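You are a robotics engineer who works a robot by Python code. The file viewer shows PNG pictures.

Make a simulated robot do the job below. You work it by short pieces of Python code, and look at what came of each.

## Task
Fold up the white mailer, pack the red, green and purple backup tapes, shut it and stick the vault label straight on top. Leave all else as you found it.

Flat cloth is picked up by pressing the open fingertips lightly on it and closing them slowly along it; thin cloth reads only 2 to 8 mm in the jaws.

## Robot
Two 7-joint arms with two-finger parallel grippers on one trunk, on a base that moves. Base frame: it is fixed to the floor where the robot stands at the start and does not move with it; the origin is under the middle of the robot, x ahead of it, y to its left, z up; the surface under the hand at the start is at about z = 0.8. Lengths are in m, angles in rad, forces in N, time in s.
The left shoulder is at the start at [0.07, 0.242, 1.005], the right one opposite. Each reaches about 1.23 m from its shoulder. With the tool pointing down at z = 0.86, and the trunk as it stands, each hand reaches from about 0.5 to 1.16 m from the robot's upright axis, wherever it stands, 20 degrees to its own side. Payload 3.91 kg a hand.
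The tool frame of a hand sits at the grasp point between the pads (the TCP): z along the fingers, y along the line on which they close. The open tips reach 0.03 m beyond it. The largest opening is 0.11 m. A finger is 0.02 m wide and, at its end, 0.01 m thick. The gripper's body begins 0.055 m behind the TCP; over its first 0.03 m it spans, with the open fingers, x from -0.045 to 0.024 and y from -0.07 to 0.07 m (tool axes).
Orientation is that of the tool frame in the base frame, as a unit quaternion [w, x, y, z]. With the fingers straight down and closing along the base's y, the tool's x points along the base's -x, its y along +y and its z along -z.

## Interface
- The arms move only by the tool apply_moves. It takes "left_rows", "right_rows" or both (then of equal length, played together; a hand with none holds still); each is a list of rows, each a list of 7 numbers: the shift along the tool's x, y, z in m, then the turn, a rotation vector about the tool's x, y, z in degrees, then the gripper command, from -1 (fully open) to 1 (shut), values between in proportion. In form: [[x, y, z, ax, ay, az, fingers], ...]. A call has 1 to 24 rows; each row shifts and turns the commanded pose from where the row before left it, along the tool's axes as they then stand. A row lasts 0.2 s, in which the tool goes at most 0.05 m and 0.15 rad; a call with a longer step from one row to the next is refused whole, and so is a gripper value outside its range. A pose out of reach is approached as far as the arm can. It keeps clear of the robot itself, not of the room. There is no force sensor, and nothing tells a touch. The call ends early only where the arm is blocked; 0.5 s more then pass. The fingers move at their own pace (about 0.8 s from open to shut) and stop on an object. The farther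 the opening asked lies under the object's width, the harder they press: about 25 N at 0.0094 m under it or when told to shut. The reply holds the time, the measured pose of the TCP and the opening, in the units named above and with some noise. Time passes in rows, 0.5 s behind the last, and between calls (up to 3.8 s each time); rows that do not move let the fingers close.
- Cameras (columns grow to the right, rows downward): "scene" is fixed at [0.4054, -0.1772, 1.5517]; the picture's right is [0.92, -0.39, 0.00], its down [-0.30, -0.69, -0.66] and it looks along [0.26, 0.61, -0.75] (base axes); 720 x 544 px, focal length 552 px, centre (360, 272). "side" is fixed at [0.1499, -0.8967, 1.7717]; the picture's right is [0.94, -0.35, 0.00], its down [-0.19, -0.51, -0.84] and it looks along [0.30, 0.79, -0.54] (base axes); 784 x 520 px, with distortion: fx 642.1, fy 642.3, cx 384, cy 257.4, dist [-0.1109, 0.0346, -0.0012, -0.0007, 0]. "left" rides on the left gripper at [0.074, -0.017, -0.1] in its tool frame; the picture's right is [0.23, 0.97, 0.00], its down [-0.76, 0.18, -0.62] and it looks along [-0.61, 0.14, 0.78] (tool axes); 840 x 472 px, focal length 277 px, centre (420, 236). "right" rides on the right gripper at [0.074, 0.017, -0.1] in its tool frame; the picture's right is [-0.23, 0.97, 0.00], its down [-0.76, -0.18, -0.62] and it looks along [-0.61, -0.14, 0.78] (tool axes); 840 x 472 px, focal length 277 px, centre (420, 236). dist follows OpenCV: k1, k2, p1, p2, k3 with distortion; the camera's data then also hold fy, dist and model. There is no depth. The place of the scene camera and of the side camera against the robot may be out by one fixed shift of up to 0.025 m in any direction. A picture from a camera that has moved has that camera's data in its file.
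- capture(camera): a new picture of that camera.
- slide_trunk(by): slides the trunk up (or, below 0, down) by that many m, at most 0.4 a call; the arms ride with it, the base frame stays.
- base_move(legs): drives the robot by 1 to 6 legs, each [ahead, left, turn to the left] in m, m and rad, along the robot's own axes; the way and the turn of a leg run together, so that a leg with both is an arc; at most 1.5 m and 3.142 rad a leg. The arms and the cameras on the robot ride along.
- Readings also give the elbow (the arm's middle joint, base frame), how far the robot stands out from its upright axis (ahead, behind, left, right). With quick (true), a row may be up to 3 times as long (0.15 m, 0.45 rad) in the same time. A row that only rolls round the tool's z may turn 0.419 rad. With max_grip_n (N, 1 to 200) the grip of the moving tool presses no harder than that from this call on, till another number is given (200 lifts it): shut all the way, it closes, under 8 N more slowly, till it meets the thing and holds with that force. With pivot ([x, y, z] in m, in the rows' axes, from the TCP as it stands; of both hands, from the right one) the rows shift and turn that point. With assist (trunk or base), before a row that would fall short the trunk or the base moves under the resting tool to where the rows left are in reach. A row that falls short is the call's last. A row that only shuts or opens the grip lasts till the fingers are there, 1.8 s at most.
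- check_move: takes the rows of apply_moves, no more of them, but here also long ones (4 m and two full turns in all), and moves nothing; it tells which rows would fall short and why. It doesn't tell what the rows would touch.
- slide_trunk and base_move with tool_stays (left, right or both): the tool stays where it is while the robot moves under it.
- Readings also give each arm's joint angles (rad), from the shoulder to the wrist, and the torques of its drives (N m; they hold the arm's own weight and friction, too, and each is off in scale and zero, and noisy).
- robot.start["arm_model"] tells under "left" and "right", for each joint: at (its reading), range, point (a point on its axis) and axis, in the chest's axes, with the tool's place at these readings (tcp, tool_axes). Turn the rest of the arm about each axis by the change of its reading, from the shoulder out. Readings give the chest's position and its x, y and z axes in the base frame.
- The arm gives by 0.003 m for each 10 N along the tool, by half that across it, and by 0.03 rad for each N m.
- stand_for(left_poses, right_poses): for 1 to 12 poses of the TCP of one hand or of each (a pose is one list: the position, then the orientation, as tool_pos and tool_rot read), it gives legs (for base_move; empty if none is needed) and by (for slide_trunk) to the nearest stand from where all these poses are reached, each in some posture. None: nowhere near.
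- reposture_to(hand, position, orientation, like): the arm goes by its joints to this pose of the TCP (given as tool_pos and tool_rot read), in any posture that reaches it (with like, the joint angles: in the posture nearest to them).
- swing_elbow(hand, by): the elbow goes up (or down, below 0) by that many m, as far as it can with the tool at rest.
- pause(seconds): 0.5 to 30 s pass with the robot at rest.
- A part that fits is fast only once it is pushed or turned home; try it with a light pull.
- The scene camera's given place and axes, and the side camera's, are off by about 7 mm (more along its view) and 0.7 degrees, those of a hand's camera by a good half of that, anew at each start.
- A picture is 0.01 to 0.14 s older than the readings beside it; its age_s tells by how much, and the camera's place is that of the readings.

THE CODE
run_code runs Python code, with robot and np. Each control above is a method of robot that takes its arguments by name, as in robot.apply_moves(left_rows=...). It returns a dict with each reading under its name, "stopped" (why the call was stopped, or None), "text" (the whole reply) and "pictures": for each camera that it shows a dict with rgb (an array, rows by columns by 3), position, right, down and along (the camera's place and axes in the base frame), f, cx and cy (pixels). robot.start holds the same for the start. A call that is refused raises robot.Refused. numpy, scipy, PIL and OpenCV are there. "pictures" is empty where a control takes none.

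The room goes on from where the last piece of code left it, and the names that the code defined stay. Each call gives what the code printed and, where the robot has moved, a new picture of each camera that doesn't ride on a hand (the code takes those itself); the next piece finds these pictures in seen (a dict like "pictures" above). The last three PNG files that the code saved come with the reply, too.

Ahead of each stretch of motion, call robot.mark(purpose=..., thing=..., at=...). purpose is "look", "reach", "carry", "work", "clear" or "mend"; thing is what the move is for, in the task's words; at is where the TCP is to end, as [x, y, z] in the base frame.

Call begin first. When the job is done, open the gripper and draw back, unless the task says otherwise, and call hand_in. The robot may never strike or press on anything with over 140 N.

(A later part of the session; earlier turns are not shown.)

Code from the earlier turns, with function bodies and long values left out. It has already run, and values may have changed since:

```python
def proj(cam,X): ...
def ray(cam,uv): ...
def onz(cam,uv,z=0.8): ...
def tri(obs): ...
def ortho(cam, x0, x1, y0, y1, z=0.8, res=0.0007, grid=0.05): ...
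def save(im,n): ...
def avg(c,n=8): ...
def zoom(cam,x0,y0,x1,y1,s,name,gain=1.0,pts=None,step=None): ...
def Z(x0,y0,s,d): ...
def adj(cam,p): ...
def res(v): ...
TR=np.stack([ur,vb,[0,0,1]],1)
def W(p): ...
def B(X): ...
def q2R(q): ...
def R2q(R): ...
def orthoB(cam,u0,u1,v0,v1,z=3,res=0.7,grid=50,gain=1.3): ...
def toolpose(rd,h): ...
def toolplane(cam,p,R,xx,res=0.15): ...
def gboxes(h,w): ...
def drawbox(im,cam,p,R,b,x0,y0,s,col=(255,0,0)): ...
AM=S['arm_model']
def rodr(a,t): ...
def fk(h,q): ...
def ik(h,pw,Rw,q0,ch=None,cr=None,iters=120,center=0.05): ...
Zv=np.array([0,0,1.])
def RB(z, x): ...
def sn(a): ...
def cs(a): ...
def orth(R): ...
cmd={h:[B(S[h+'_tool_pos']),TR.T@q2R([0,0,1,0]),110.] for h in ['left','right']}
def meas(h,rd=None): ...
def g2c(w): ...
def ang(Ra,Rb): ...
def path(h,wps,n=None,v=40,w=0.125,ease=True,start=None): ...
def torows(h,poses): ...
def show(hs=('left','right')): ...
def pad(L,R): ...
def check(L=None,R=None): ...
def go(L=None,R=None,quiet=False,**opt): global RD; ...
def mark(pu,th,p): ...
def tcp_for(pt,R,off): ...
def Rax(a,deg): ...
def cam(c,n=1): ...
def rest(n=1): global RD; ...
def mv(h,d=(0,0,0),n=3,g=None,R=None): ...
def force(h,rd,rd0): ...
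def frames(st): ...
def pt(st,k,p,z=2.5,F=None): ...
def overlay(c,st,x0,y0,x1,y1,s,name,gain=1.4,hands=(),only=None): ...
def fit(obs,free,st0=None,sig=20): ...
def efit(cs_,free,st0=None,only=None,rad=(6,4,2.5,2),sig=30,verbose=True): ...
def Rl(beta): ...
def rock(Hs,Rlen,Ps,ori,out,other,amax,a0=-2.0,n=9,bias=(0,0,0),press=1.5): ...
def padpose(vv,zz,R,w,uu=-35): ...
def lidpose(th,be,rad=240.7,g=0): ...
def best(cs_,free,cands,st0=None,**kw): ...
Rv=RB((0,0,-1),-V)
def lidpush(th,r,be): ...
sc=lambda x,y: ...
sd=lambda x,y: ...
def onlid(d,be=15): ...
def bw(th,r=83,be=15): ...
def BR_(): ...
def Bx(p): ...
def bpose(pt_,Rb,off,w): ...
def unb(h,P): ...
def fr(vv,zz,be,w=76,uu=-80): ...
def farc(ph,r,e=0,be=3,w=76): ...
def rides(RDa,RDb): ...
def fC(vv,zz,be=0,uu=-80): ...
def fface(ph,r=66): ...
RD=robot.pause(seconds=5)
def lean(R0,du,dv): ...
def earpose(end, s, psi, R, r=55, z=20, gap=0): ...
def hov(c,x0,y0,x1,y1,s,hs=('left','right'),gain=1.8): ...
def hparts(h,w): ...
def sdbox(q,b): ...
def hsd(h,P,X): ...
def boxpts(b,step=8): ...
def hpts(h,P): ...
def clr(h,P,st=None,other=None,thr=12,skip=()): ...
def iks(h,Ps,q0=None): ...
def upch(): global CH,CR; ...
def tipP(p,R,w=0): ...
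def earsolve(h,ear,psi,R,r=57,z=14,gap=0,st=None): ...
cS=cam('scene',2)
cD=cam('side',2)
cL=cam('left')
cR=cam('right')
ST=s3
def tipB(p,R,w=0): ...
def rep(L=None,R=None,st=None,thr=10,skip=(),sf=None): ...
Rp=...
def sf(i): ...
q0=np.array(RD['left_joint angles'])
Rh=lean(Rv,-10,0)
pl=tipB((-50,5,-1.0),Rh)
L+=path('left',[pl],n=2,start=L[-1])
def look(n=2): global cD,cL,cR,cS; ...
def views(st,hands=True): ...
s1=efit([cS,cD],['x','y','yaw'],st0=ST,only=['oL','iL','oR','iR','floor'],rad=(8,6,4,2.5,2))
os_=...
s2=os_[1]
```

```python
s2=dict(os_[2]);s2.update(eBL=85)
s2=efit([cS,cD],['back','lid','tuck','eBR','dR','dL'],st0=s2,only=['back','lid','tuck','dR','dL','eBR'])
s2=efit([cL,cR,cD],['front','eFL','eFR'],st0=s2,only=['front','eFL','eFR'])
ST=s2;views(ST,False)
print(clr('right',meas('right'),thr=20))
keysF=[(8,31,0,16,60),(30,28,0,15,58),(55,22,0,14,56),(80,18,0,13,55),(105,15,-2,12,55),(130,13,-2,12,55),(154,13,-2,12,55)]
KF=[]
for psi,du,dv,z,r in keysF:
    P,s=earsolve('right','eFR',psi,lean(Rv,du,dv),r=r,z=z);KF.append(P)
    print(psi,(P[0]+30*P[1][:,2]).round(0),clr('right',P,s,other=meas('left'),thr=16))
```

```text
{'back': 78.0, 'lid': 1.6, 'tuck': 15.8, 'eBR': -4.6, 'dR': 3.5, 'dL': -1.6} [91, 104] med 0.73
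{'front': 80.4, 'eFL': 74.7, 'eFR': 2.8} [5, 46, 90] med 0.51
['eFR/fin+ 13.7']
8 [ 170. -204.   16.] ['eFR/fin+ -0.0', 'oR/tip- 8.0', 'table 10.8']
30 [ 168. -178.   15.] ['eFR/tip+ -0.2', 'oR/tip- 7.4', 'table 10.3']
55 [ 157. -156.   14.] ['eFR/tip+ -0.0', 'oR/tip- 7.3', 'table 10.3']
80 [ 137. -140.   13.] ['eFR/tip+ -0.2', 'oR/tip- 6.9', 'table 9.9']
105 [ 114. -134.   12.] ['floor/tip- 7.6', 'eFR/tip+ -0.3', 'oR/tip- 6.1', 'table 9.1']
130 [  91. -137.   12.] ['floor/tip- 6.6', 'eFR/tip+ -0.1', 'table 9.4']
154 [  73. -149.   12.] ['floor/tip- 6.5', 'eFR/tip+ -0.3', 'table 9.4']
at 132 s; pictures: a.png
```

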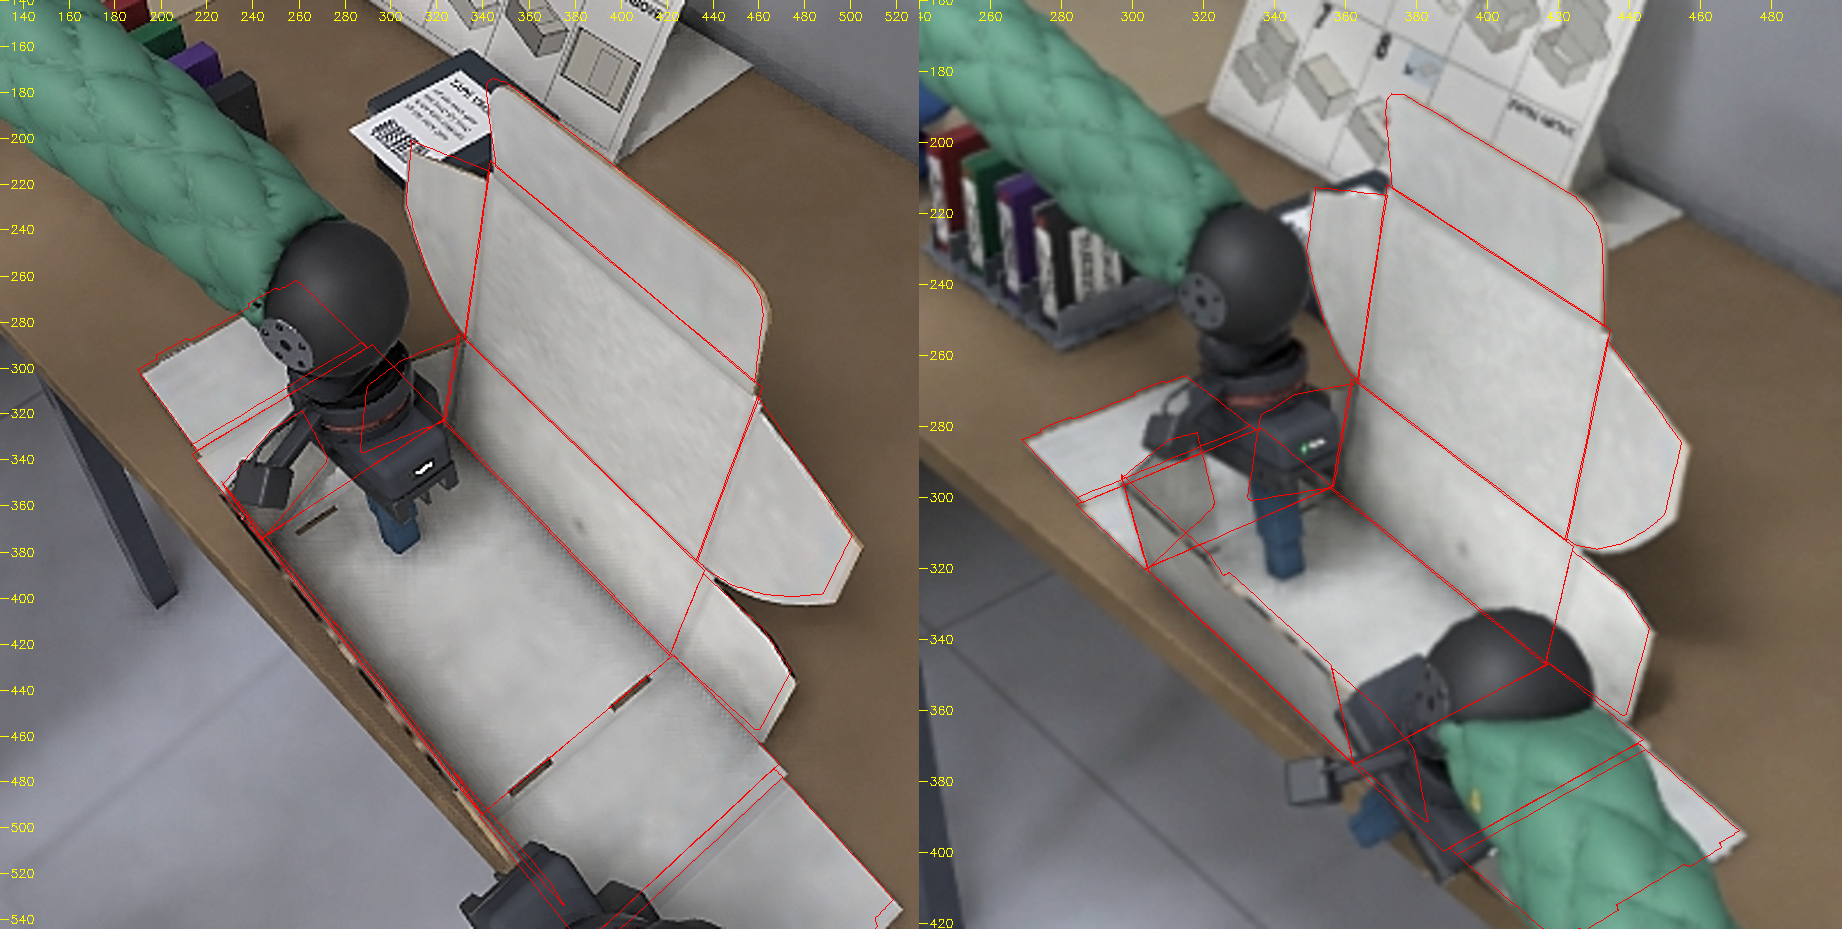

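```python
ST['x']=2.3
KF=[earsolve('right','eFR',psi,lean(Rv,du,dv),r=r,z=z+1.5)[0] for psi,du,dv,z,r in keysF[:-1]+[(157,13,-2,12,55)]]
Rp=path('right',KF,n=11,v=30)
mark('work','fold in the front-right ear of the mailer',Rp[-1][0])
go(None,Rp)
look(1)
s0=dict(ST);s0['eFR']=152
s1=efit([cS,cD],['x','y','yaw'],st0=s0,only=['oL','iL','oR','iR','floor','eBR'],rad=(5,4,2.5,2))
s2=efit([cS,cD],['back','lid','tuck','eBR','dR','dL'],st0=s1,only=['back','lid','tuck','dR','dL','eBR'])
views(s2)
```

```text
t 134.5
left at [-63.1 -97.5  33.3] err [-1.6  -0.27  4.76] rot err [ 0.16 -0.03 -0.11] w 0.0 q [-1.    2.56  0.98  2.13  1.92 -0.96  1.25] elbow [-530. -245.  429.]
right at [  78.8 -153.    42.4] err [-0.81  0.67 -0.31] rot err [-0.08 -0.04  0.05] w 0.0 q [ 1.55  0.85 -1.45  2.31 -1.55  1.43 -1.6 ] elbow [ 607. -267.  186.]
{'x': 6.5, 'y': -99.4, 'yaw': -3.9} [121, 131] med 0.27
{'back': 77.2, 'lid': 4.7, 'tuck': 11.2, 'eBR': -1.9, 'dR': 0.1, 'dL': 0.5} [139, 85] med 0.48
at 134 s; pictures: scene, side, a.png, b.png
```

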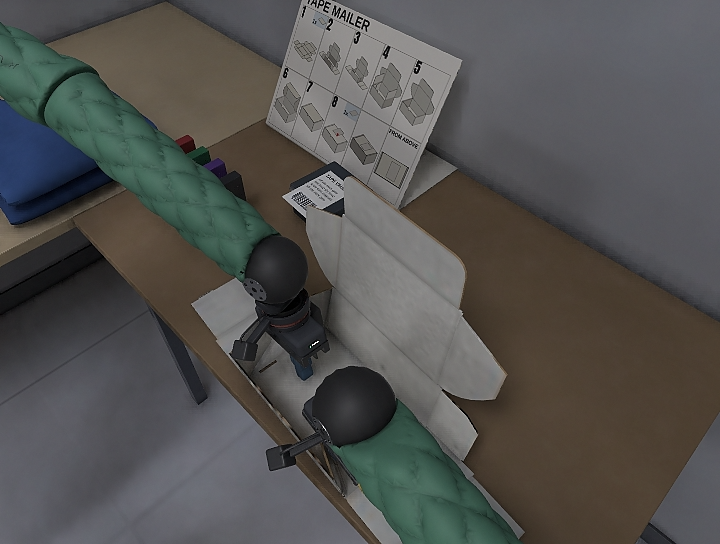

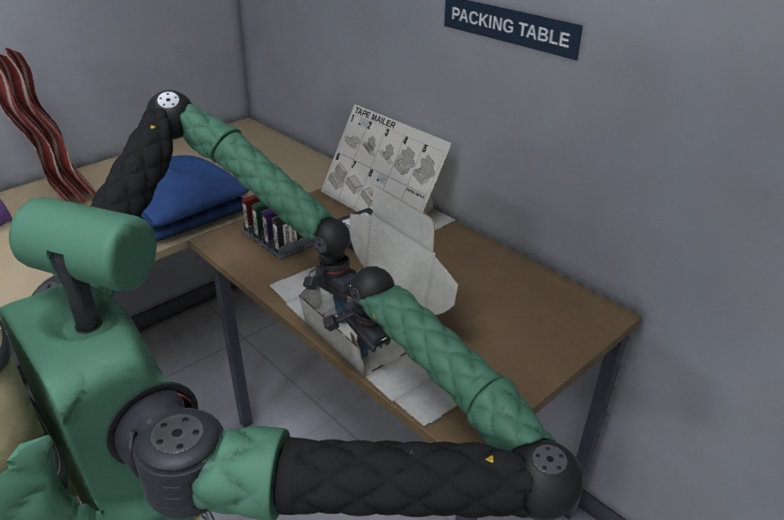

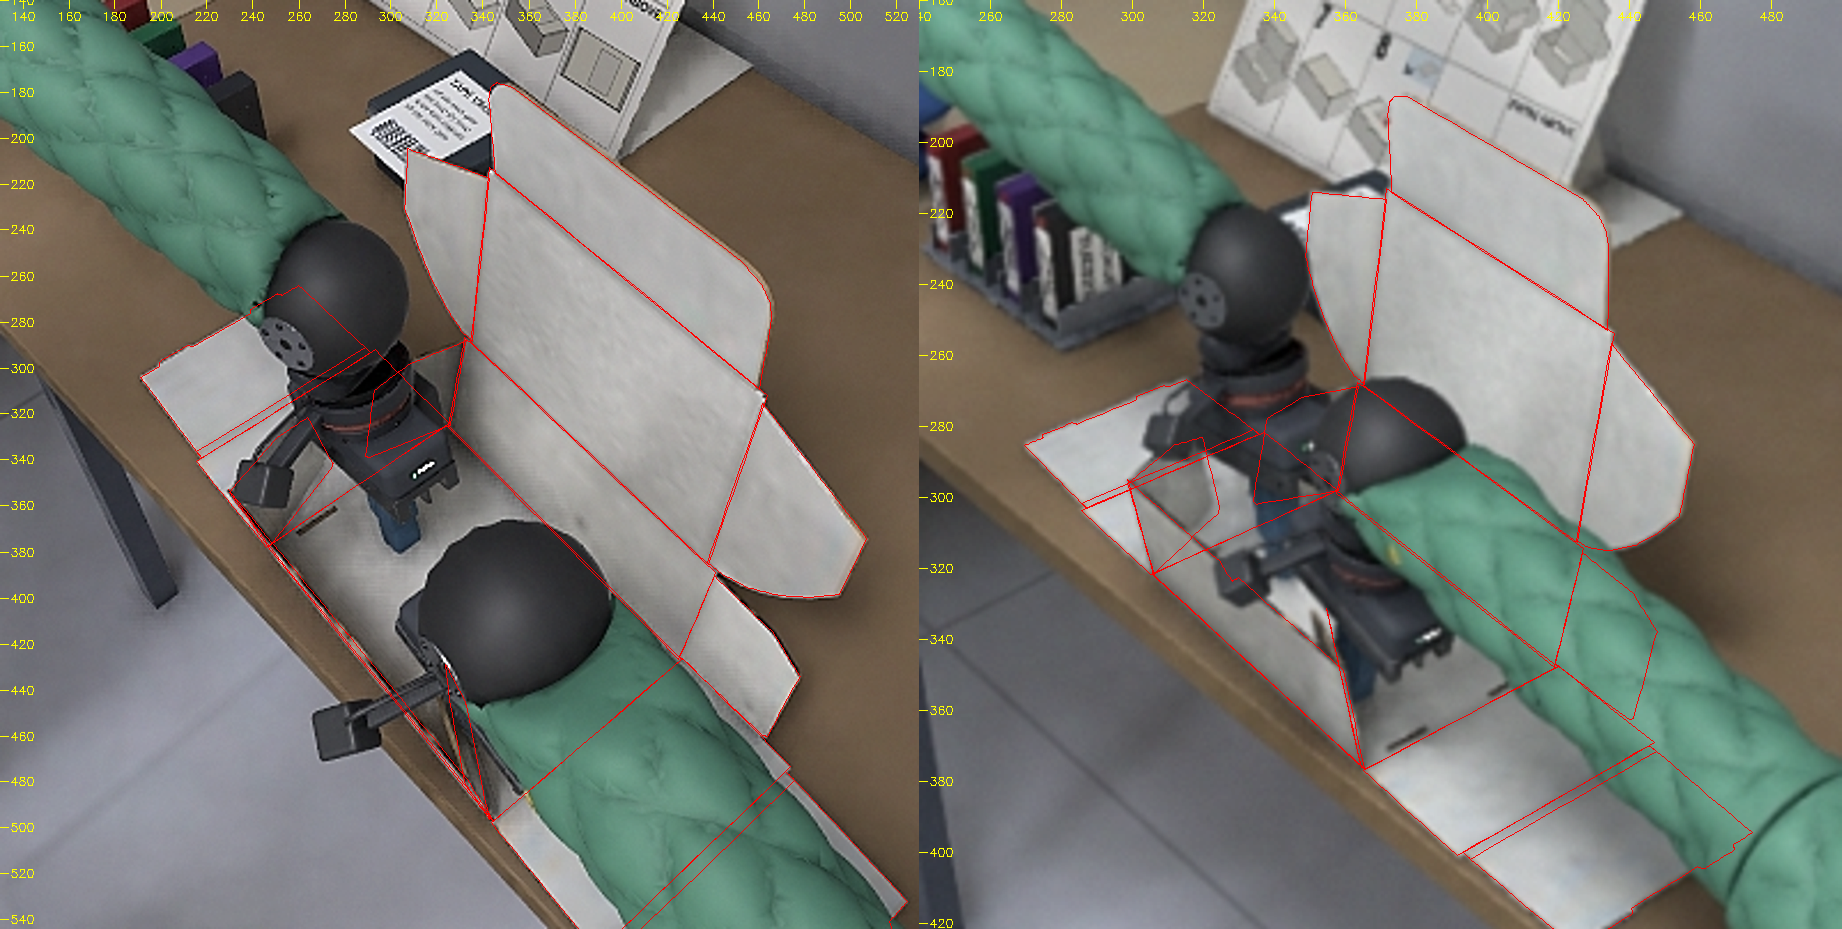

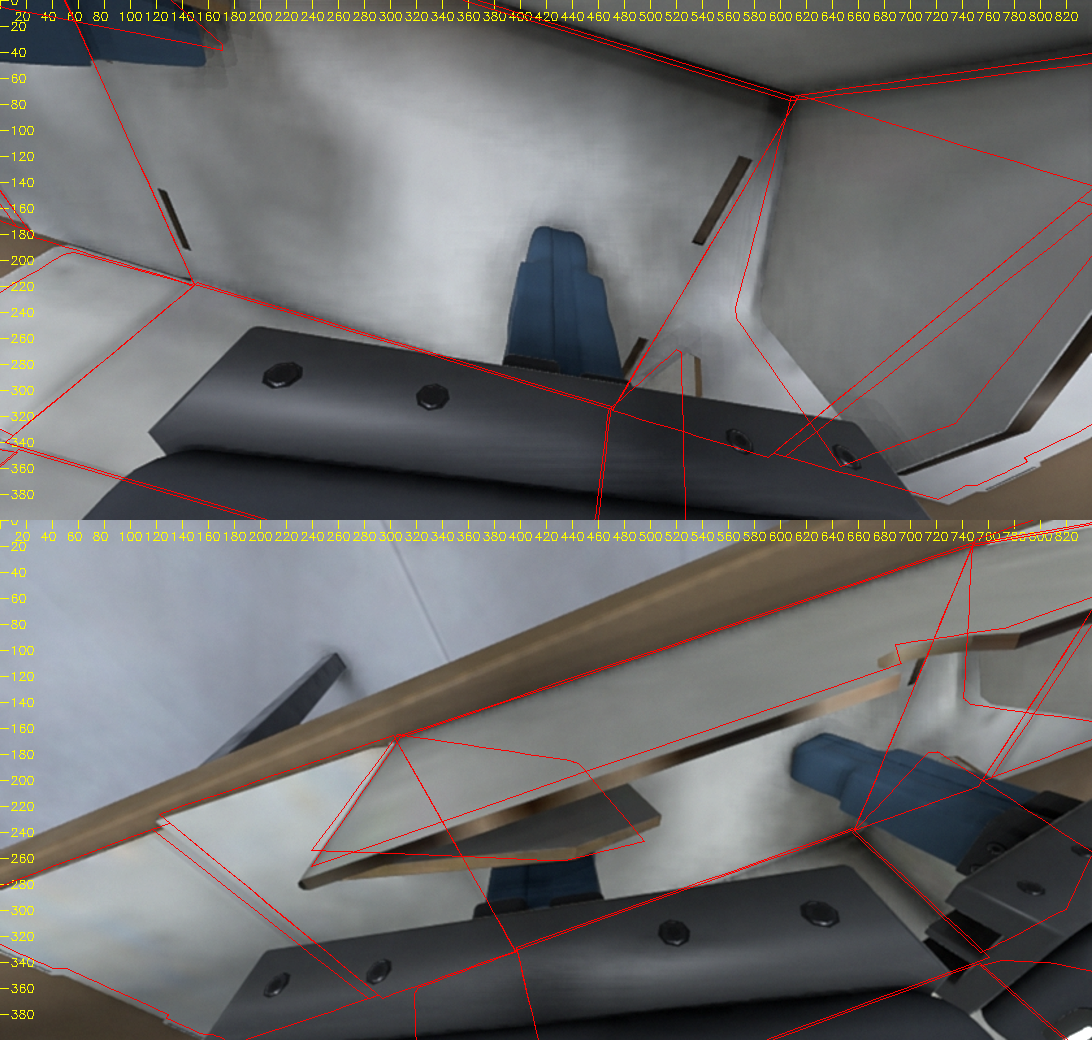

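```python
ST=s2;ST['x']=4.0
keysB=[(10,44,0,15,62),(30,42,-4,15,60),(55,35,-8,14,57),(80,26,-9,13,56),(105,20,-7,12,55),(130,16,-5,12,55),(155,15,-4,12,55)]
KB=[earsolve('right','eBR',psi,lean(Rv,du,dv),r=r,z=z+1.5)[0] for psi,du,dv,z,r in keysB]
wp=[earsolve('right','eFR',130,lean(Rv,14,-2),r=56,z=14,gap=2)[0],earsolve('right','eFR',98,lean(Rv,16,0),r=60,z=15,gap=3)[0],tipB((168,-2,19),lean(Rv,26,0)),tipB((213,50,20),lean(Rv,37,0)),tipB((219,98,19),lean(Rv,42,0)),tipB((201,114,17),lean(Rv,44,0)),tipB((184,110,16.5),lean(Rv,45,0))]
R1=path('right',wp,n=12)
def sf(i):
    s=dict(ST);s['eFR']=max(78,140-25*i);return s
rep(None,R1,sf=sf,thr=10)
for (psi,*_),P in zip(keysB,KB):
    s=dict(ST);s.update(eBR=psi,eFR=80);print(psi,(P[0]+30*P[1][:,2]).round(0),clr('right',P,s,other=meas('left'),thr=14));s['back']=86;print('    86:',clr('right',P,s,thr=5))
```

```text
0 R [  84. -142.   14.] w0 ['floor/tip- 8.2', 'eFR/tip+ -3.6']
1 R [ 105. -131.   14.] w0 ['floor/tip- 8.5', 'eFR/tip+ -3.3']
2 R [ 129. -127.   15.] w0 ['eFR/tip+ -2.4', 'oR/tip- 9.4']
3 R [ 150. -121.   17.] w0 ['eFR/tip+ 3.0']
4 R [ 169. -114.   19.] w0 []
5 R [ 189. -102.   20.] w0 []
6 R [208. -83.  20.] w0 []
7 R [220. -63.  20.] w0 []
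8 R [227. -38.  20.] w0 []
9 R [228. -13.  19.] w0 []
10 R [207.   1.  17.] w0 ['table 9.8']
11 R [195.  -2.  17.] w0 ['eBR/fin+ 8.9', 'table 9.4']
10 [190. -26.  16.] ['eBR/fin+ -0.5', 'dR/body 13.1', 'oR/tip- 6.6', 'table 9.6']
    86: []
30 [185. -48.  16.] ['eBR/tip+ -0.1', 'oR/tip- 6.5', 'table 9.3']
    86: ['eBR/tip+ 2.5']
55 [169. -68.  16.] ['eBR/tip+ -0.0', 'oR/tip- 5.7', 'table 8.6']
    86: ['eBR/tip+ 0.7']
80 [146. -82.  14.] ['eBR/tip+ -0.1', 'oR/tip- 6.0', 'table 8.7']
    86: ['eBR/tip+ 0.1']
105 [121. -83.  14.] ['floor/tip- 6.9', 'eFR/body 13.2', 'eBR/tip+ -0.2', 'oR/tip- 6.3', 'table 8.9']
    86: ['eBR/tip+ -1.0']
130 [100. -76.  14.] ['floor/tip- 7.0', 'eBR/tip+ -0.2', 'table 9.9']
    86: ['eBR/tip+ -1.1']
155 [ 82. -59.  14.] ['floor/tip- 7.4', 'lid/sbox 13.4', 'eBR/tip+ -0.1', 'dR/sbox 13.2', 'table 10.2']
    86: ['lid/sbox -2.3', 'eBR/tip+ -1.0', 'dR/sbox -2.1']
at 134 s; pictures: none, as the robot has not moved
```

```python
R2=path('right',wp+KB,n=23,v=33)
mark('work','fold in the back-right ear of the mailer',R2[-1][0])
go(None,R2)
look(1)
s0=dict(ST);s0.update(eFR=82,eBR=152)
s1=efit([cS,cD],['x','y','yaw'],st0=s0,only=['oL','iL','oR','iR','floor'],rad=(5,4,2.5,2))
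os_=best([cS,cD],['back','lid','tuck'],[dict(back=b,lid=l,tuck=11) for b,l in ((72,5),(77,5),(82,6))],st0=s1,only=['back','lid','tuck','dR','dL'])
s2=efit([cS,cD,cL,cR],['front','eFR','eFL'],st0=os_[1],only=['front','eFR','eFL'])
views(s2)
```

```text
t 139.5
left at [-60.4 -98.4  33.9] err [ 1.18 -1.14  5.36] rot err [ 0.16 -0.03 -0.11] w 0.0 q [-1.    2.56  0.98  2.14  1.92 -0.96  1.26] elbow [-530. -245.  429.]
right at [ 87.4 -61.   41. ] err [-2.23  1.1  -1.41] rot err [-0.25  0.03  0.22] w 0.0 q [ 1.54  0.83 -1.46  2.13 -1.56  1.39 -1.78] elbow [ 604. -259.  187.]
{'x': 5.9, 'y': -99.3, 'yaw': -4.0} [85, 168] med 0.22
{'back': 74.5, 'lid': 5.6, 'tuck': -70.6} [62, 91] med 0.51
{'back': 74.4, 'lid': 5.6, 'tuck': 11.5} [103, 111] med 0.49
{'back': 72.4, 'lid': 25.7, 'tuck': -6.5} [26, 65] med 0.66
{'front': 79.3, 'eFR': 83.1, 'eFL': 70.4} [103, 97, 5, 0] med 0.5
at 140 s; pictures: scene, side, a.png, b.png
```

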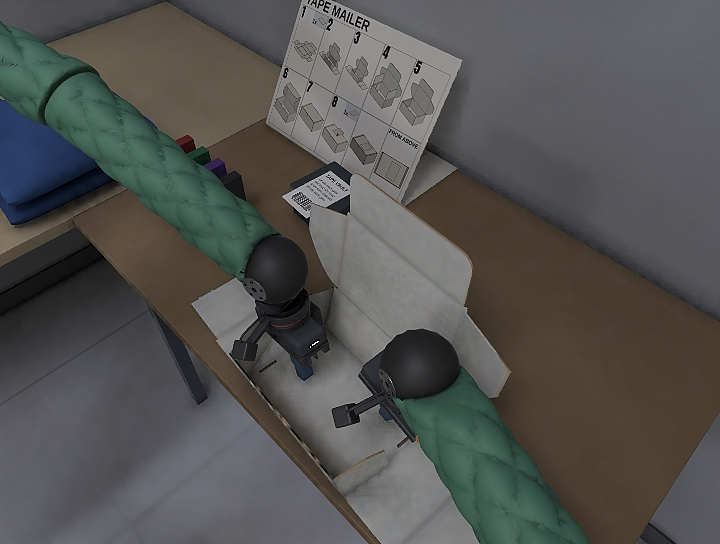

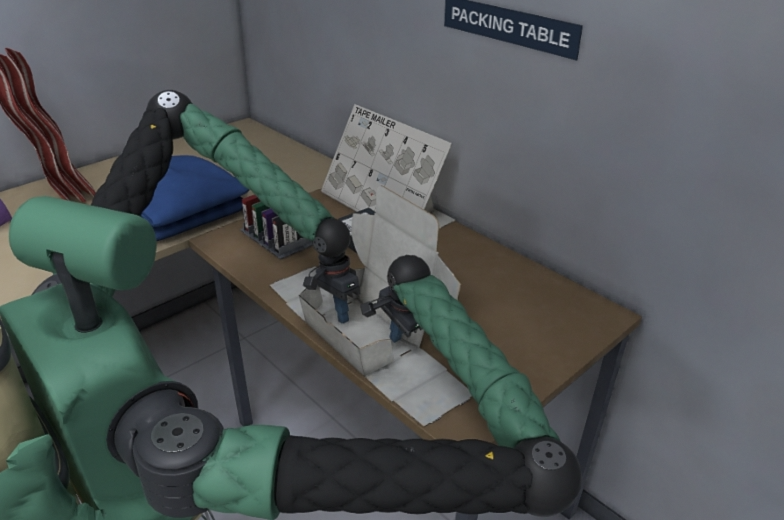

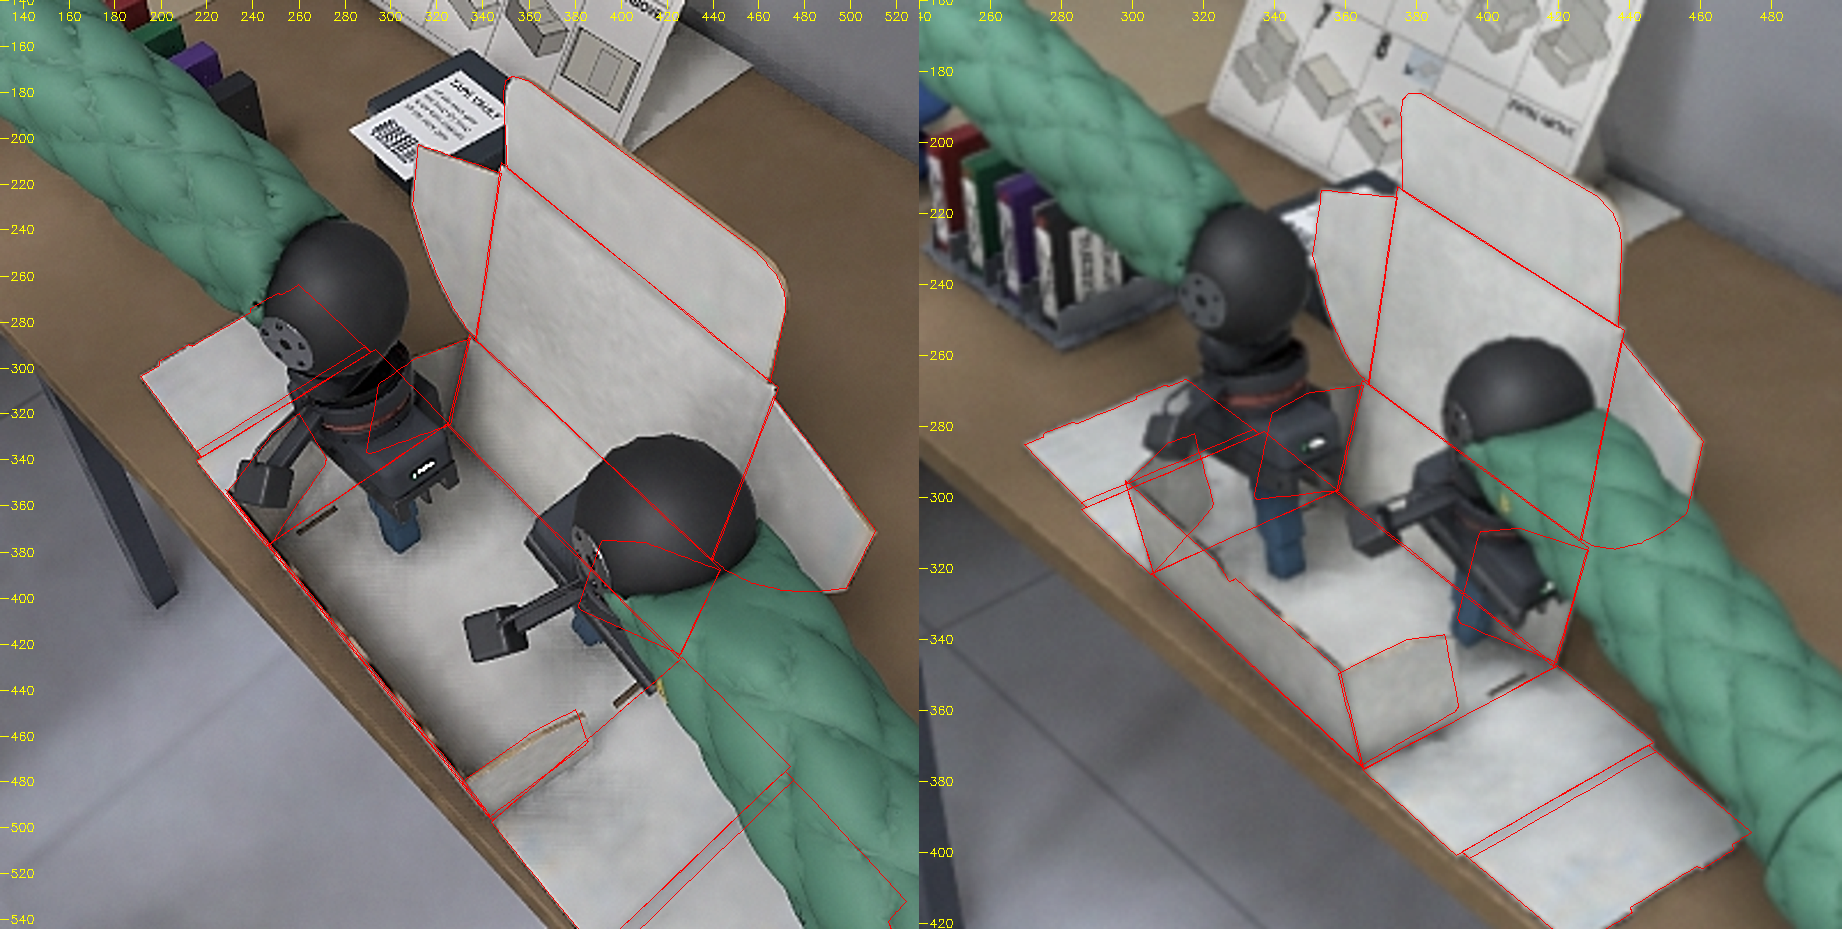

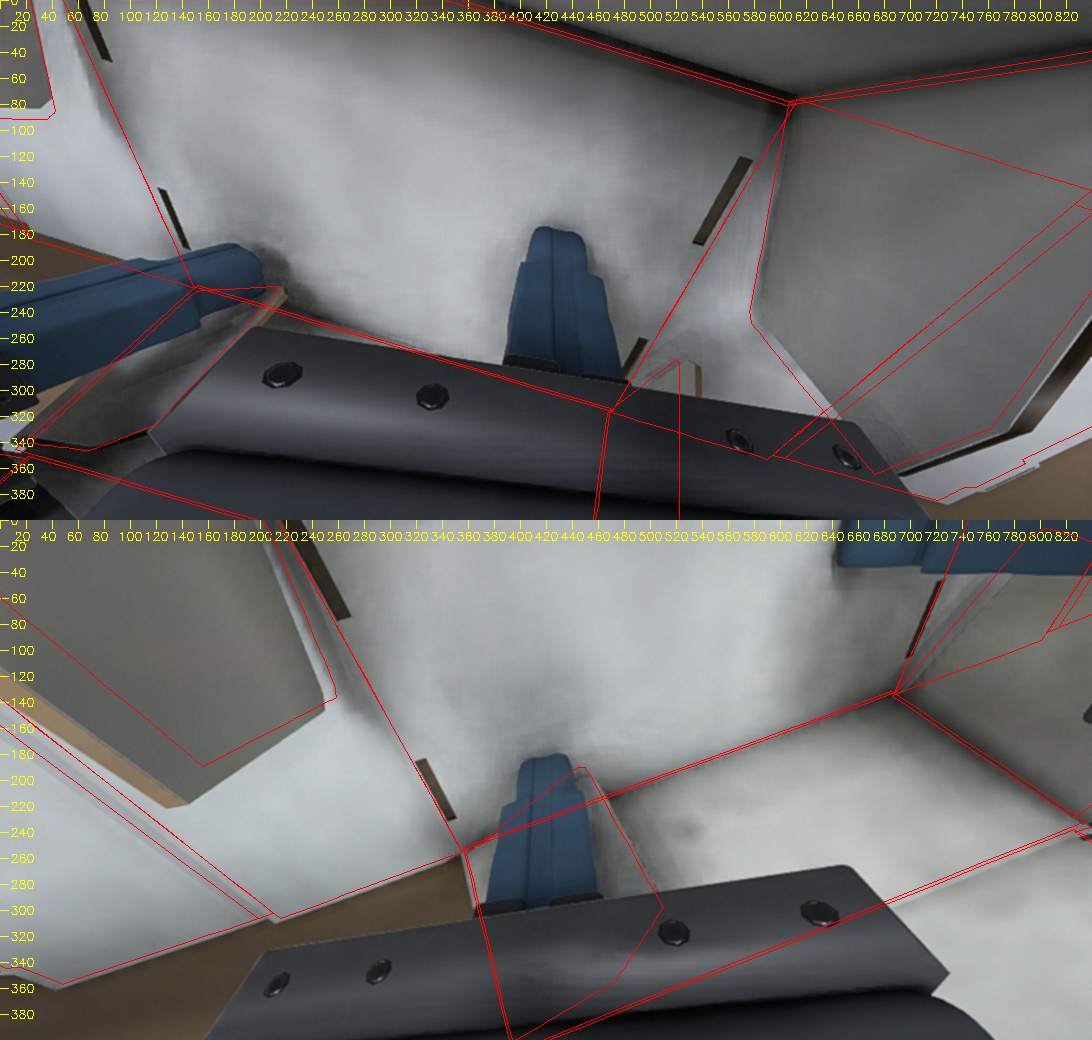

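```python
ST=s2;ST['x']=4.0
def rel(k,P,st):
    R,t=frames(st)[k];return [R.T@(P[0]-t),R.T@P[1],P[2]]
def absP(k,Q,st,w=None):
    R,t=frames(st)[k];return [R@Q[0]+t,R@Q[1],Q[2] if w is None else w]
sF=dict(ST);sF.update(back=85,eBR=86,eFR=82)
Rr_,t_=frames(sF)['eBR'];nrm=Rr_[:,2]
def earpinch(sF,v0=29,ln=13):
    Rr_,t_=frames(sF)['eBR'];nrm=Rr_[:,2]
    R=BR_()@lean(Rv,0,-ln);y=nrm*np.sign(nrm@R[:,1]);z=R[:,2]-y*(R[:,2]@y);z/=np.linalg.norm(z);R=np.stack([np.cross(y,z),y,z],1)
    c=Bx((120,v0,3+10*sn(ln)));c=c-nrm*((c-pt(sF,'eBR',(150,100),z=1.5))@nrm)
    return tipP(c,R,3)
PF=earpinch(sF);print(clr('right',PF,sF,thr=25))
QE=rel('eBR',PF,sF)
sA=dict(sF);sA.update(back=72,eBR=82)
Pp=absP('eBR',QE,sA,44);print(Pp[0],clr('right',Pp,sA,thr=25))
Ph=[Pp[0]-88*Pp[1][:,2],Pp[1],44]
wp=[earsolve('right','eBR',125,lean(Rv,15,-4),r=56,z=15,gap=2)[0],earsolve('right','eBR',92,lean(Rv,14,-3),r=58,z=20,gap=2)[0],tipB((150,26,52),lean(Rv,9,0),4),tipB((152,30,92),lean(Rv,4,1),14),[Ph[0]+[8,0,6],Ph[1],34],Ph]
R1=path('right',wp,n=10)
def sf(i):
    s=dict(sA);s['eBR']=max(82,140-28*i);return s
rep(None,R1,sf=sf,thr=12)
```

```text
['floor/tip+ 0.3', 'front/cam 11.6', 'eFR/body 6.0', 'eBR/fin+ -0.0', 'oR/tip- -0.0', 'table 2.9']
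[132.4412 -76.4243  45.8852] ['floor/tip+ 13.9', 'eBR/body 4.8', 'oR/tip- 11.5', 'table 14.5']
0 R [ 90. -69.  14.] w0 ['floor/tip- 7.6', 'eBR/tip+ -1.3', 'table 10.5']
1 R [108. -81.  15.] w0 ['floor/tip- 9.1', 'eBR/tip+ -5.5', 'oR/tip- 11.9', 'table 11.9']
2 R [130. -86.  18.] w0 ['eBR/fin+ -8.3']
3 R [146. -86.  30.] w2 ['eBR/tip+ 0.5']
4 R [155. -84.  52.] w4 ['eBR/fin+ 8.1']
5 R [157. -82.  75.] w9 ['eBR/tip+ 6.6']
6 R [158. -80.  93.] w15 ['eBR/tip+ 5.8']
7 R [152. -77. 105.] w25 []
8 R [142. -76. 110.] w36 []
9 R [135. -76. 104.] w44 []
at 140 s; pictures: none, as the robot has not moved
```

```python
wp[2]=tipB((155,26,46),lean(Rv,10,0),2);wp[3]=tipB((160,30,92),lean(Rv,5,1),10);wp[4]=[Ph[0]+[11,0,7],Ph[1],30]
R1=path('right',wp,n=10)
mark('reach','back-right ear of the mailer, to hold the back wall up by it',R1[-1][0])
go(None,R1)
look(2)
s0=dict(ST);s0.update(eBR=82)
s1=efit([cS,cD],['x','y','yaw'],st0=s0,only=['oL','iL','oR','iR','floor'],rad=(5,4,2.5,2))
os_=best([cS,cD],['back','lid','tuck'],[dict(back=b,lid=l,tuck=11) for b,l in ((66,5),(71,5),(76,6))],st0=s1,only=['back','lid','tuck','dR','dL'])
s2=efit([cD,cL,cR],['eBR','eFR'],st0=os_[1],only=['eFR','eBR'],rad=(12,8,5,3))
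views(s2)
```

```text
t 141.9
left at [-60.4 -98.4  33.9] err [ 1.18 -1.14  5.36] rot err [ 0.04  0.   -0.  ] w 0.0 q [-1.    2.56  0.98  2.13  1.92 -0.96  1.26] elbow [-532. -242.  428.]
right at [134.2 -76.1 132.4] err [-2.02  0.23 -1.4 ] rot err [-0.02  0.21 -0.35] w 44.0 q [ 1.69  0.83 -1.43  2.09 -1.38  1.68 -1.92] elbow [ 601. -263.  247.]
{'x': 6.1, 'y': -99.4, 'yaw': -4.0} [99, 164] med 0.22
{'back': 74.5, 'lid': -4.9, 'tuck': 9.7} [34, 78] med 0.7
{'back': 73.9, 'lid': 6.3, 'tuck': -1.9} [54, 84] med 0.5
{'back': 74.1, 'lid': 5.7, 'tuck': 11.0} [80, 106] med 0.5
{'eBR': 76.3, 'eFR': 83.5} [37, 4, 17] med 0.75
at 142 s; pictures: scene, side, a.png, b.png
```

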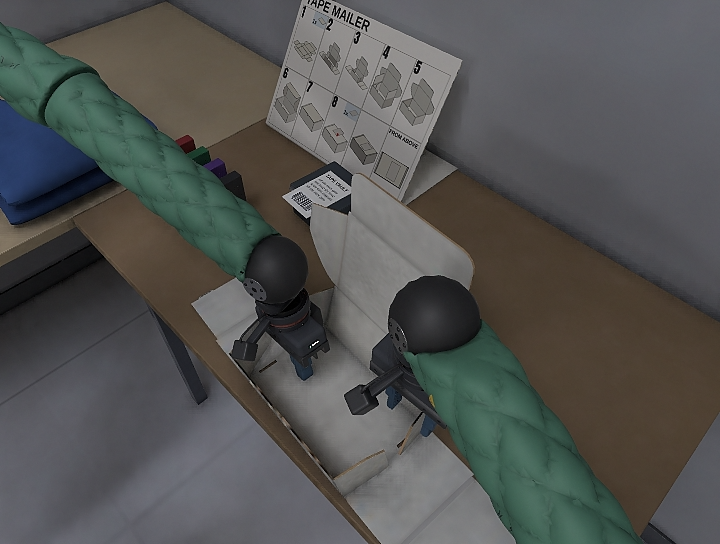

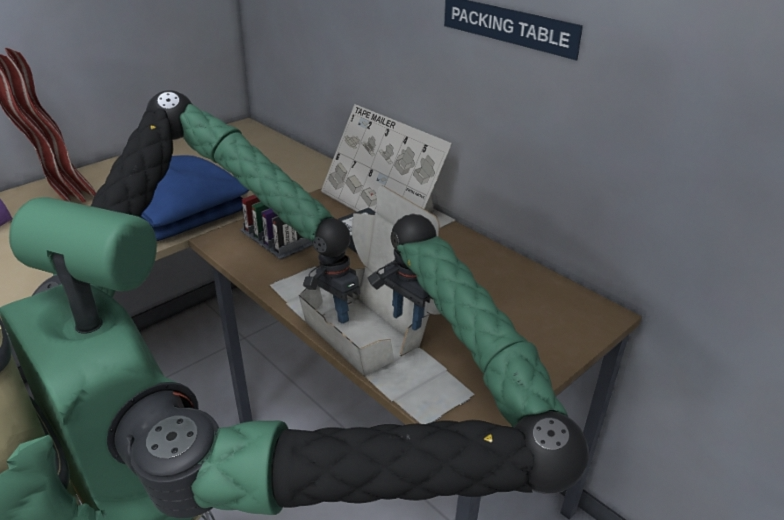

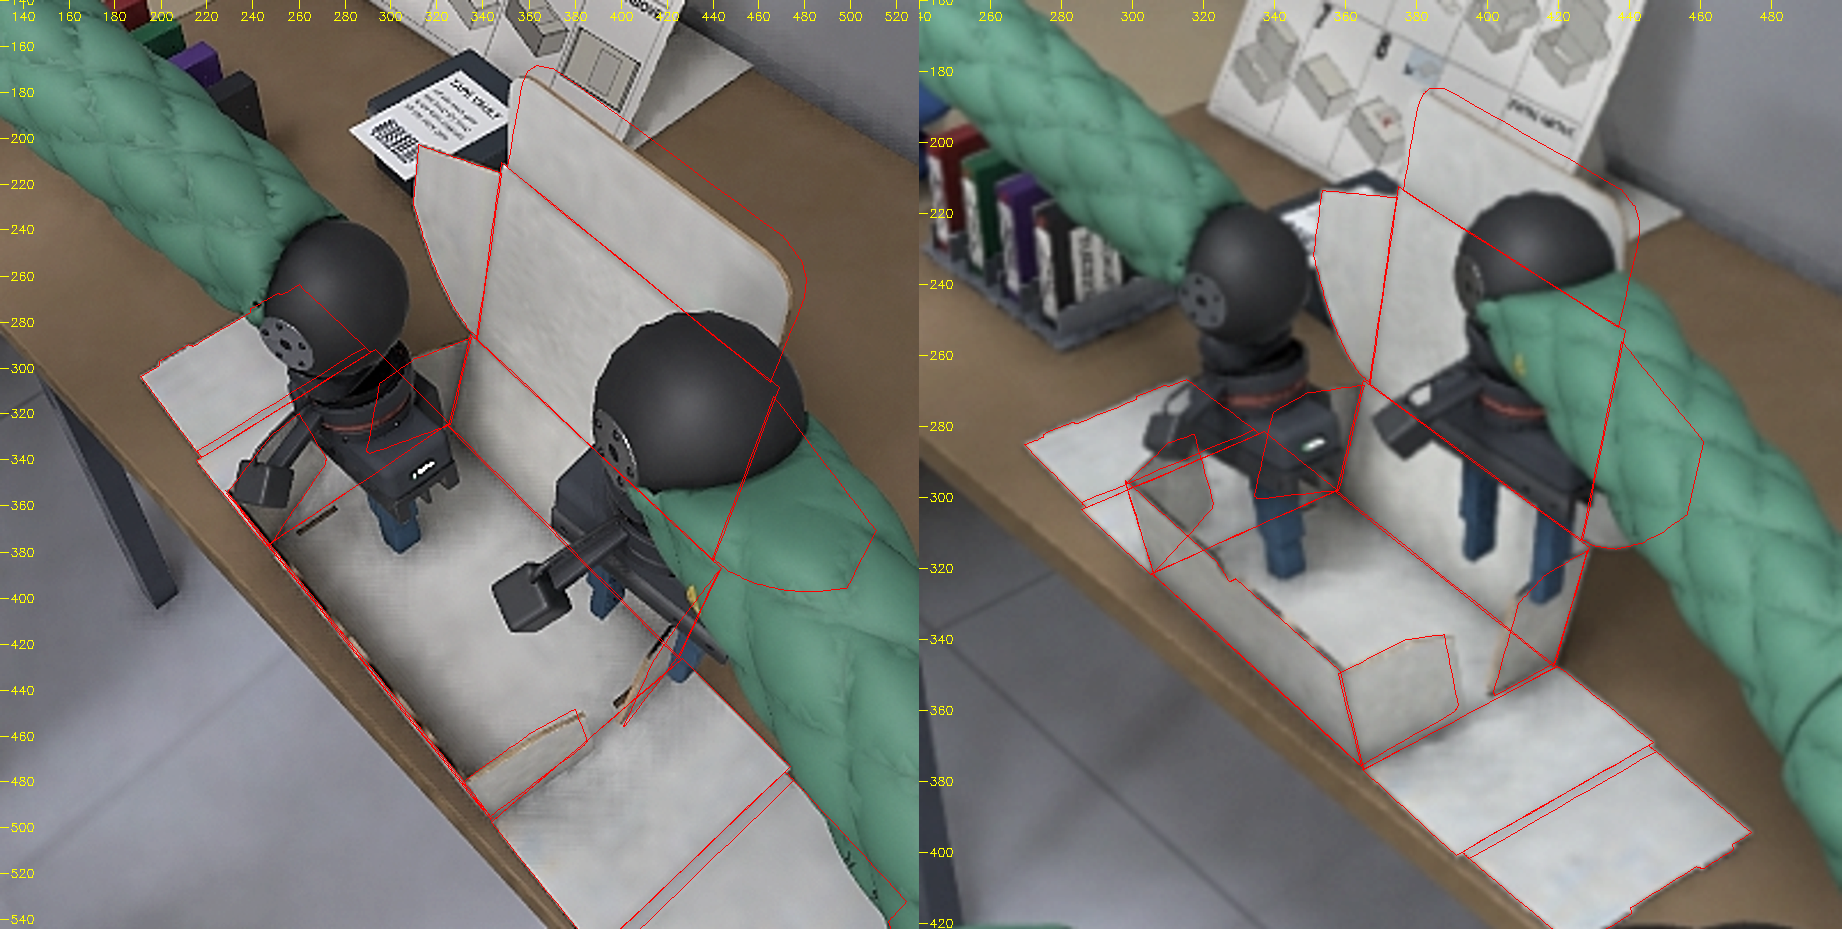

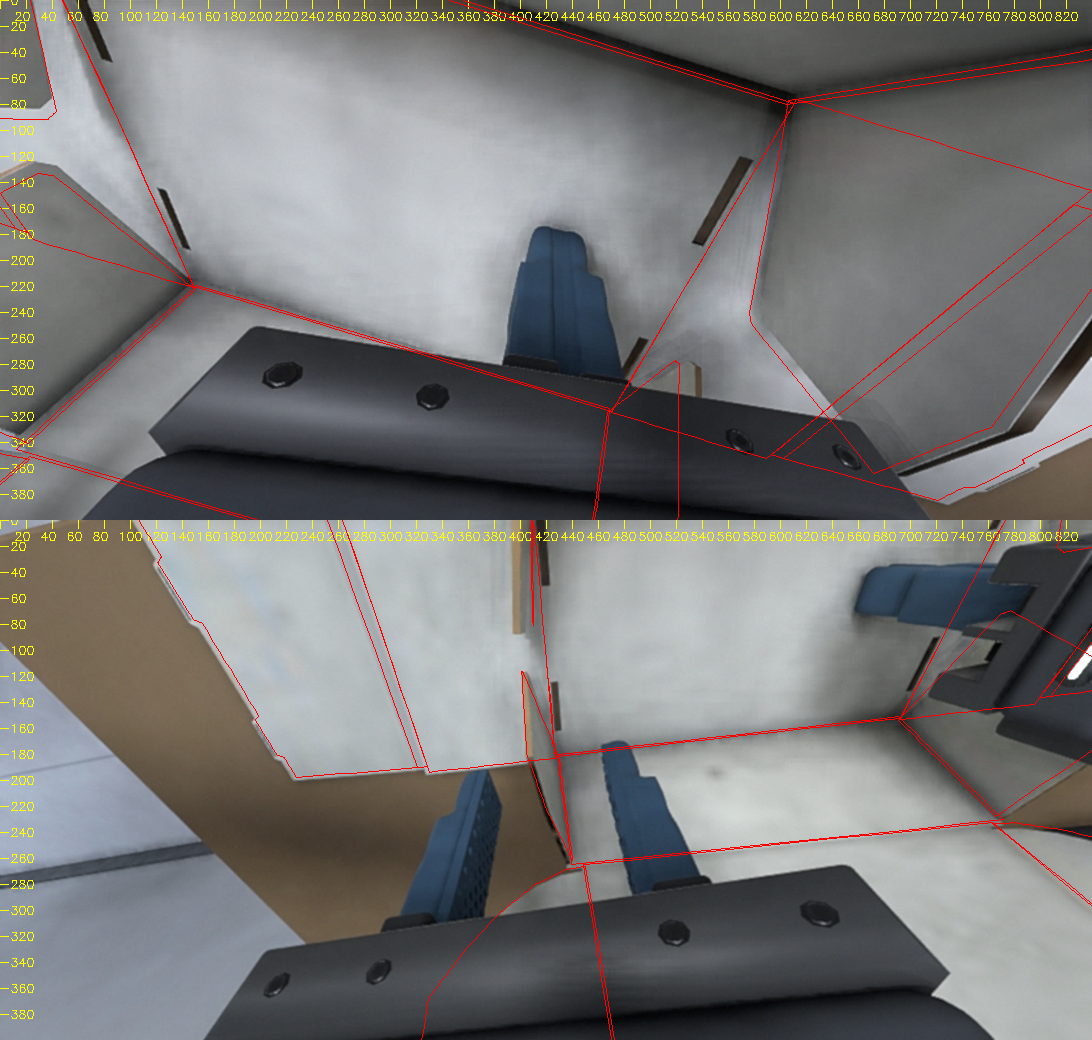

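```python
ST=s2;ST.update(x=5.0,back=74.1,lid=5.7,tuck=11,eBR=77,eFR=79,front=79.5,eFL=70,eBL=80)
sA=dict(ST);sA['eBR']=81
Pp=unb('right',absP('eBR',QE,sA,40))
R1=path('right',[Pp],n=5);R1+=[[Pp[0],Pp[1],20],[Pp[0],Pp[1],0],[Pp[0],Pp[1],0],[Pp[0],Pp[1],0]]
Rp_=lean(Rv,-14,0)
L1=[cmd['left']]*4+path('left',[tipB((-50,4,20),lean(Rv,-11,0)),tipB((-48,-25,25),Rp_),tipB((-48,-67,24),Rp_)],n=6)
L1,R1=pad(L1,R1)
sE=dict(sA);sE.update(x=0,y=-147,yaw=0.2)
def mix(a,b,t): return {k:a[k]+(b[k]-a[k])*t for k in a}
def tipS(p,R,w,st):
    Rb=Rax(Zv,st['yaw']);return tipP(Rb@np.array(p,float)+[st['x'],st['y'],0],Rb@R,w)
ts=np.array([.06,.2,.38,.58,.77,.92,1])
L2=[tipS((-48,-70.5,24),Rp_,0,mix(sA,sE,t)) for t in ts];R2=[unb('right',absP('eBR',QE,mix(sA,sE,t),0)) for t in ts]
rep(L1+L2,R1+R2,sf=lambda i: ST if i<len(L1) else mix(sA,sE,ts[i-len(L1)]),thr=8)
```

```text
0 L [-56. -98.  -1.] w0 ['floor/tip+ -4.8', 'eFL/body -4.9', 'eBL/body 2.3', 'table -2.7'] IK! 0.000 [-1.05  2.55  0.98  2.12  1.88 -0.96  1.26] | R [135. -76.  91.] w43 []
1 L [-56. -98.  -1.] w0 ['floor/tip+ -4.8', 'eFL/body -4.9', 'eBL/body 2.3', 'table -2.7'] IK! 0.000 [-1.05  2.55  0.99  2.12  1.88 -0.96  1.26] | R [134. -76.  69.] w42 []
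2 L [-56. -98.  -1.] w0 ['floor/tip+ -4.8', 'eFL/body -4.9', 'eBL/body 2.3', 'table -2.7'] IK! 0.000 [-1.05  2.55  0.99  2.12  1.88 -0.96  1.26] | R [133. -76.  46.] w41 []
3 L [-56. -98.  -1.] w0 ['floor/tip+ -4.8', 'eFL/body -4.9', 'eBL/body 2.3', 'table -2.7'] IK! 0.000 [-1.05  2.55  0.99  2.12  1.88 -0.96  1.26] | R [133. -76.  24.] w40 []
4 L [-49. -93.  11.] w0 ['floor/tip+ 6.0', 'eFL/body 3.1', 'eBL/body -0.2'] IK! 0.000 [-1.05  2.55  1.01  2.1   1.9  -0.98  1.24] | R [133. -76.  14.] w40 ['eBR/body 4.4']
5 L [-44. -94.  21.] w0 ['eBL/body 2.6'] IK! 0.000 [-1.04  2.55  1.02  2.1   1.92 -0.97  1.23] | R [133. -76.  14.] w20 ['eBR/fin- 3.3']
6 L [ -45. -115.   25.] w0 ['eFL/body 0.2'] | R [133. -76.  14.] w0 ['eBR/fin- -6.7']
7 L [ -46. -135.   25.] w0 ['eFL/body -2.0'] | R [133. -76.  14.] w0 ['eBR/fin- -6.7']
8 L [ -47. -154.   24.] w0 ['eFL/body -2.5'] | R [133. -76.  14.] w0 ['eBR/fin- -6.7']
9 L [ -48. -163.   24.] w0 ['front/tip+ 2.9', 'eFL/body -3.0'] | R [133. -76.  14.] w0 ['eBR/fin- -6.7']
10 L [ -48. -169.   24.] w0 ['front/tip+ -0.4', 'eFL/body -3.0'] | R [132. -79.  14.] w0 ['eBR/tip- -1.7']
11 L [ -48. -177.   24.] w0 ['front/tip+ -0.4', 'eFL/body -3.0'] | R [131. -84.  14.] w0 ['eBR/fin- -1.7']
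12 L [ -48. -186.   24.] w0 ['front/tip+ -0.4', 'eFL/body -3.0'] | R [130. -91.  14.] w0 ['eBR/fin- -1.7']
13 L [ -48. -196.   24.] w0 ['front/tip+ -0.4', 'eFL/body -3.0'] | R [129. -99.  14.] w0 ['eBR/fin- -1.7']
14 L [ -48. -206.   24.] w0 ['front/tip+ -0.4', 'eFL/body -3.0'] | R [ 127. -106.   14.] w0 ['eBR/fin- -1.7']
15 L [ -48. -214.   24.] w0 ['front/tip+ -0.4', 'eFL/body -3.0'] | R [ 126. -112.   14.] w0 ['eBR/fin- -1.7']
16 L [ -48. -218.   24.] w0 ['front/tip+ -0.4', 'eFL/body -3.0'] | R [ 126. -115.   14.] w0 ['eBR/fin- -1.7']
at 142 s; pictures: none, as the robot has not moved
```

```python
Rp_=lean(Rv,-13,0)
R1=path('right',[Pp],n=5);R1+=[[Pp[0],Pp[1],0]]*2
L1=[cmd['left']]*6+path('left',[tipB((-52,2,24),lean(Rv,-11,0)),tipB((-50,-25,32),Rp_),tipB((-50,-67,31),Rp_)],n=6)
L1,R1=pad(L1,R1)
L2=[tipS((-50,-70.5-4.5*min(1,t*4),31),Rp_,0,mix(sA,sE,t)) for t in ts]
rep((L1+L2)[6:],(R1+R2)[6:],sf=lambda i: ST if i+6<len(L1) else mix(sA,sE,ts[i+6-len(L1)]),thr=6)
mark('reach','back-right ear of the mailer',Pp[0])
go(L1,R1,quiet=True);print(RD['right_width'])
mark('carry','mailer blank, to the front edge of the table so the side walls can be lifted',R2[-1][0])
go(L2,R2)
look(2)
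s1=efit([cS,cD],['x','y','yaw'],st0=sE,only=['oL','iL','oR','iR','floor','lid','dL','dR'],rad=(8,5,4,2.5,2))
s2=efit([cS,cD],['back','lid','tuck','front'],st0=s1,only=['back','lid','tuck','dR','dL','front'])
views(s2)
```

```text
0 L [-51. -95.  11.] w0 ['eFL/body 1.2', 'eBL/body 1.8'] IK! 0.000 [-1.04  2.55  1.    2.11  1.91 -0.97  1.24] | R [133. -76.  14.] w0 ['eBR/fin- -6.7']
1 L [-47. -94.  25.] w0 [] IK! 0.000 [-1.03  2.55  1.02  2.1   1.93 -0.98  1.23] | R [133. -76.  14.] w0 ['eBR/fin- -6.7']
2 L [ -47. -115.   32.] w0 [] | R [133. -76.  14.] w0 ['eBR/fin- -6.7']
3 L [ -47. -134.   32.] w0 [] | R [133. -76.  14.] w0 ['eBR/fin- -6.7']
4 L [ -49. -154.   32.] w0 ['eFL/body 6.0'] | R [133. -76.  14.] w0 ['eBR/fin- -6.7']
5 L [ -50. -163.   31.] w0 ['front/tip+ 4.0', 'eFL/body 5.5'] | R [133. -76.  14.] w0 ['eBR/fin- -6.7']
6 L [ -50. -170.   31.] w0 ['front/tip+ -0.0', 'eFL/body 5.5'] | R [132. -79.  14.] w0 ['eBR/tip- -1.7']
7 L [ -50. -180.   31.] w0 ['front/tip+ -2.5', 'eFL/body 5.5'] | R [131. -84.  14.] w0 ['eBR/fin- -1.7']
8 L [ -50. -190.   31.] w0 ['front/tip+ -3.4', 'eFL/body 5.6'] | R [130. -91.  14.] w0 ['eBR/fin- -1.7']
9 L [ -50. -201.   31.] w0 ['front/tip+ -3.4', 'eFL/body 5.6'] | R [129. -99.  14.] w0 ['eBR/fin- -1.7']
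10 L [ -50. -210.   31.] w0 ['front/tip+ -3.4', 'eFL/body 5.6'] | R [ 127. -106.   14.] w0 ['eBR/fin- -1.7']
11 L [ -50. -218.   31.] w0 ['front/tip+ -3.4', 'eFL/body 5.6'] | R [ 126. -112.   14.] w0 ['eBR/fin- -1.7']
12 L [ -50. -222.   31.] w0 ['front/tip+ -3.4', 'eFL/body 5.6'] | R [ 126. -115.   14.] w0 ['eBR/fin- -1.7']
0.0026
t 147.4
left at [ -57.6 -223.9   60.8] err [-1.08 -1.66  0.57] rot err [-0.09  0.27  0.06] w 0.0 q [-0.9   2.52  0.99  2.4   1.85 -0.87  1.56] elbow [-548. -277.  467.]
right at [ 125.1 -114.9   42.8] err [-2.03  0.77 -1.03] rot err [-0.05 -0.08 -0.07] w 2.6 q [ 1.57  0.86 -1.49  2.22 -1.55  1.58 -1.93] elbow [ 614. -268.  203.]
{'x': 1.1, 'y': -150.9, 'yaw': 1.7} [112, 185] med 0.43
{'back': 74.2, 'lid': 5.6, 'tuck': 9.1, 'front': 72.3} [152, 154] med 0.5
at 147 s; pictures: scene, side, a.png, b.png
```

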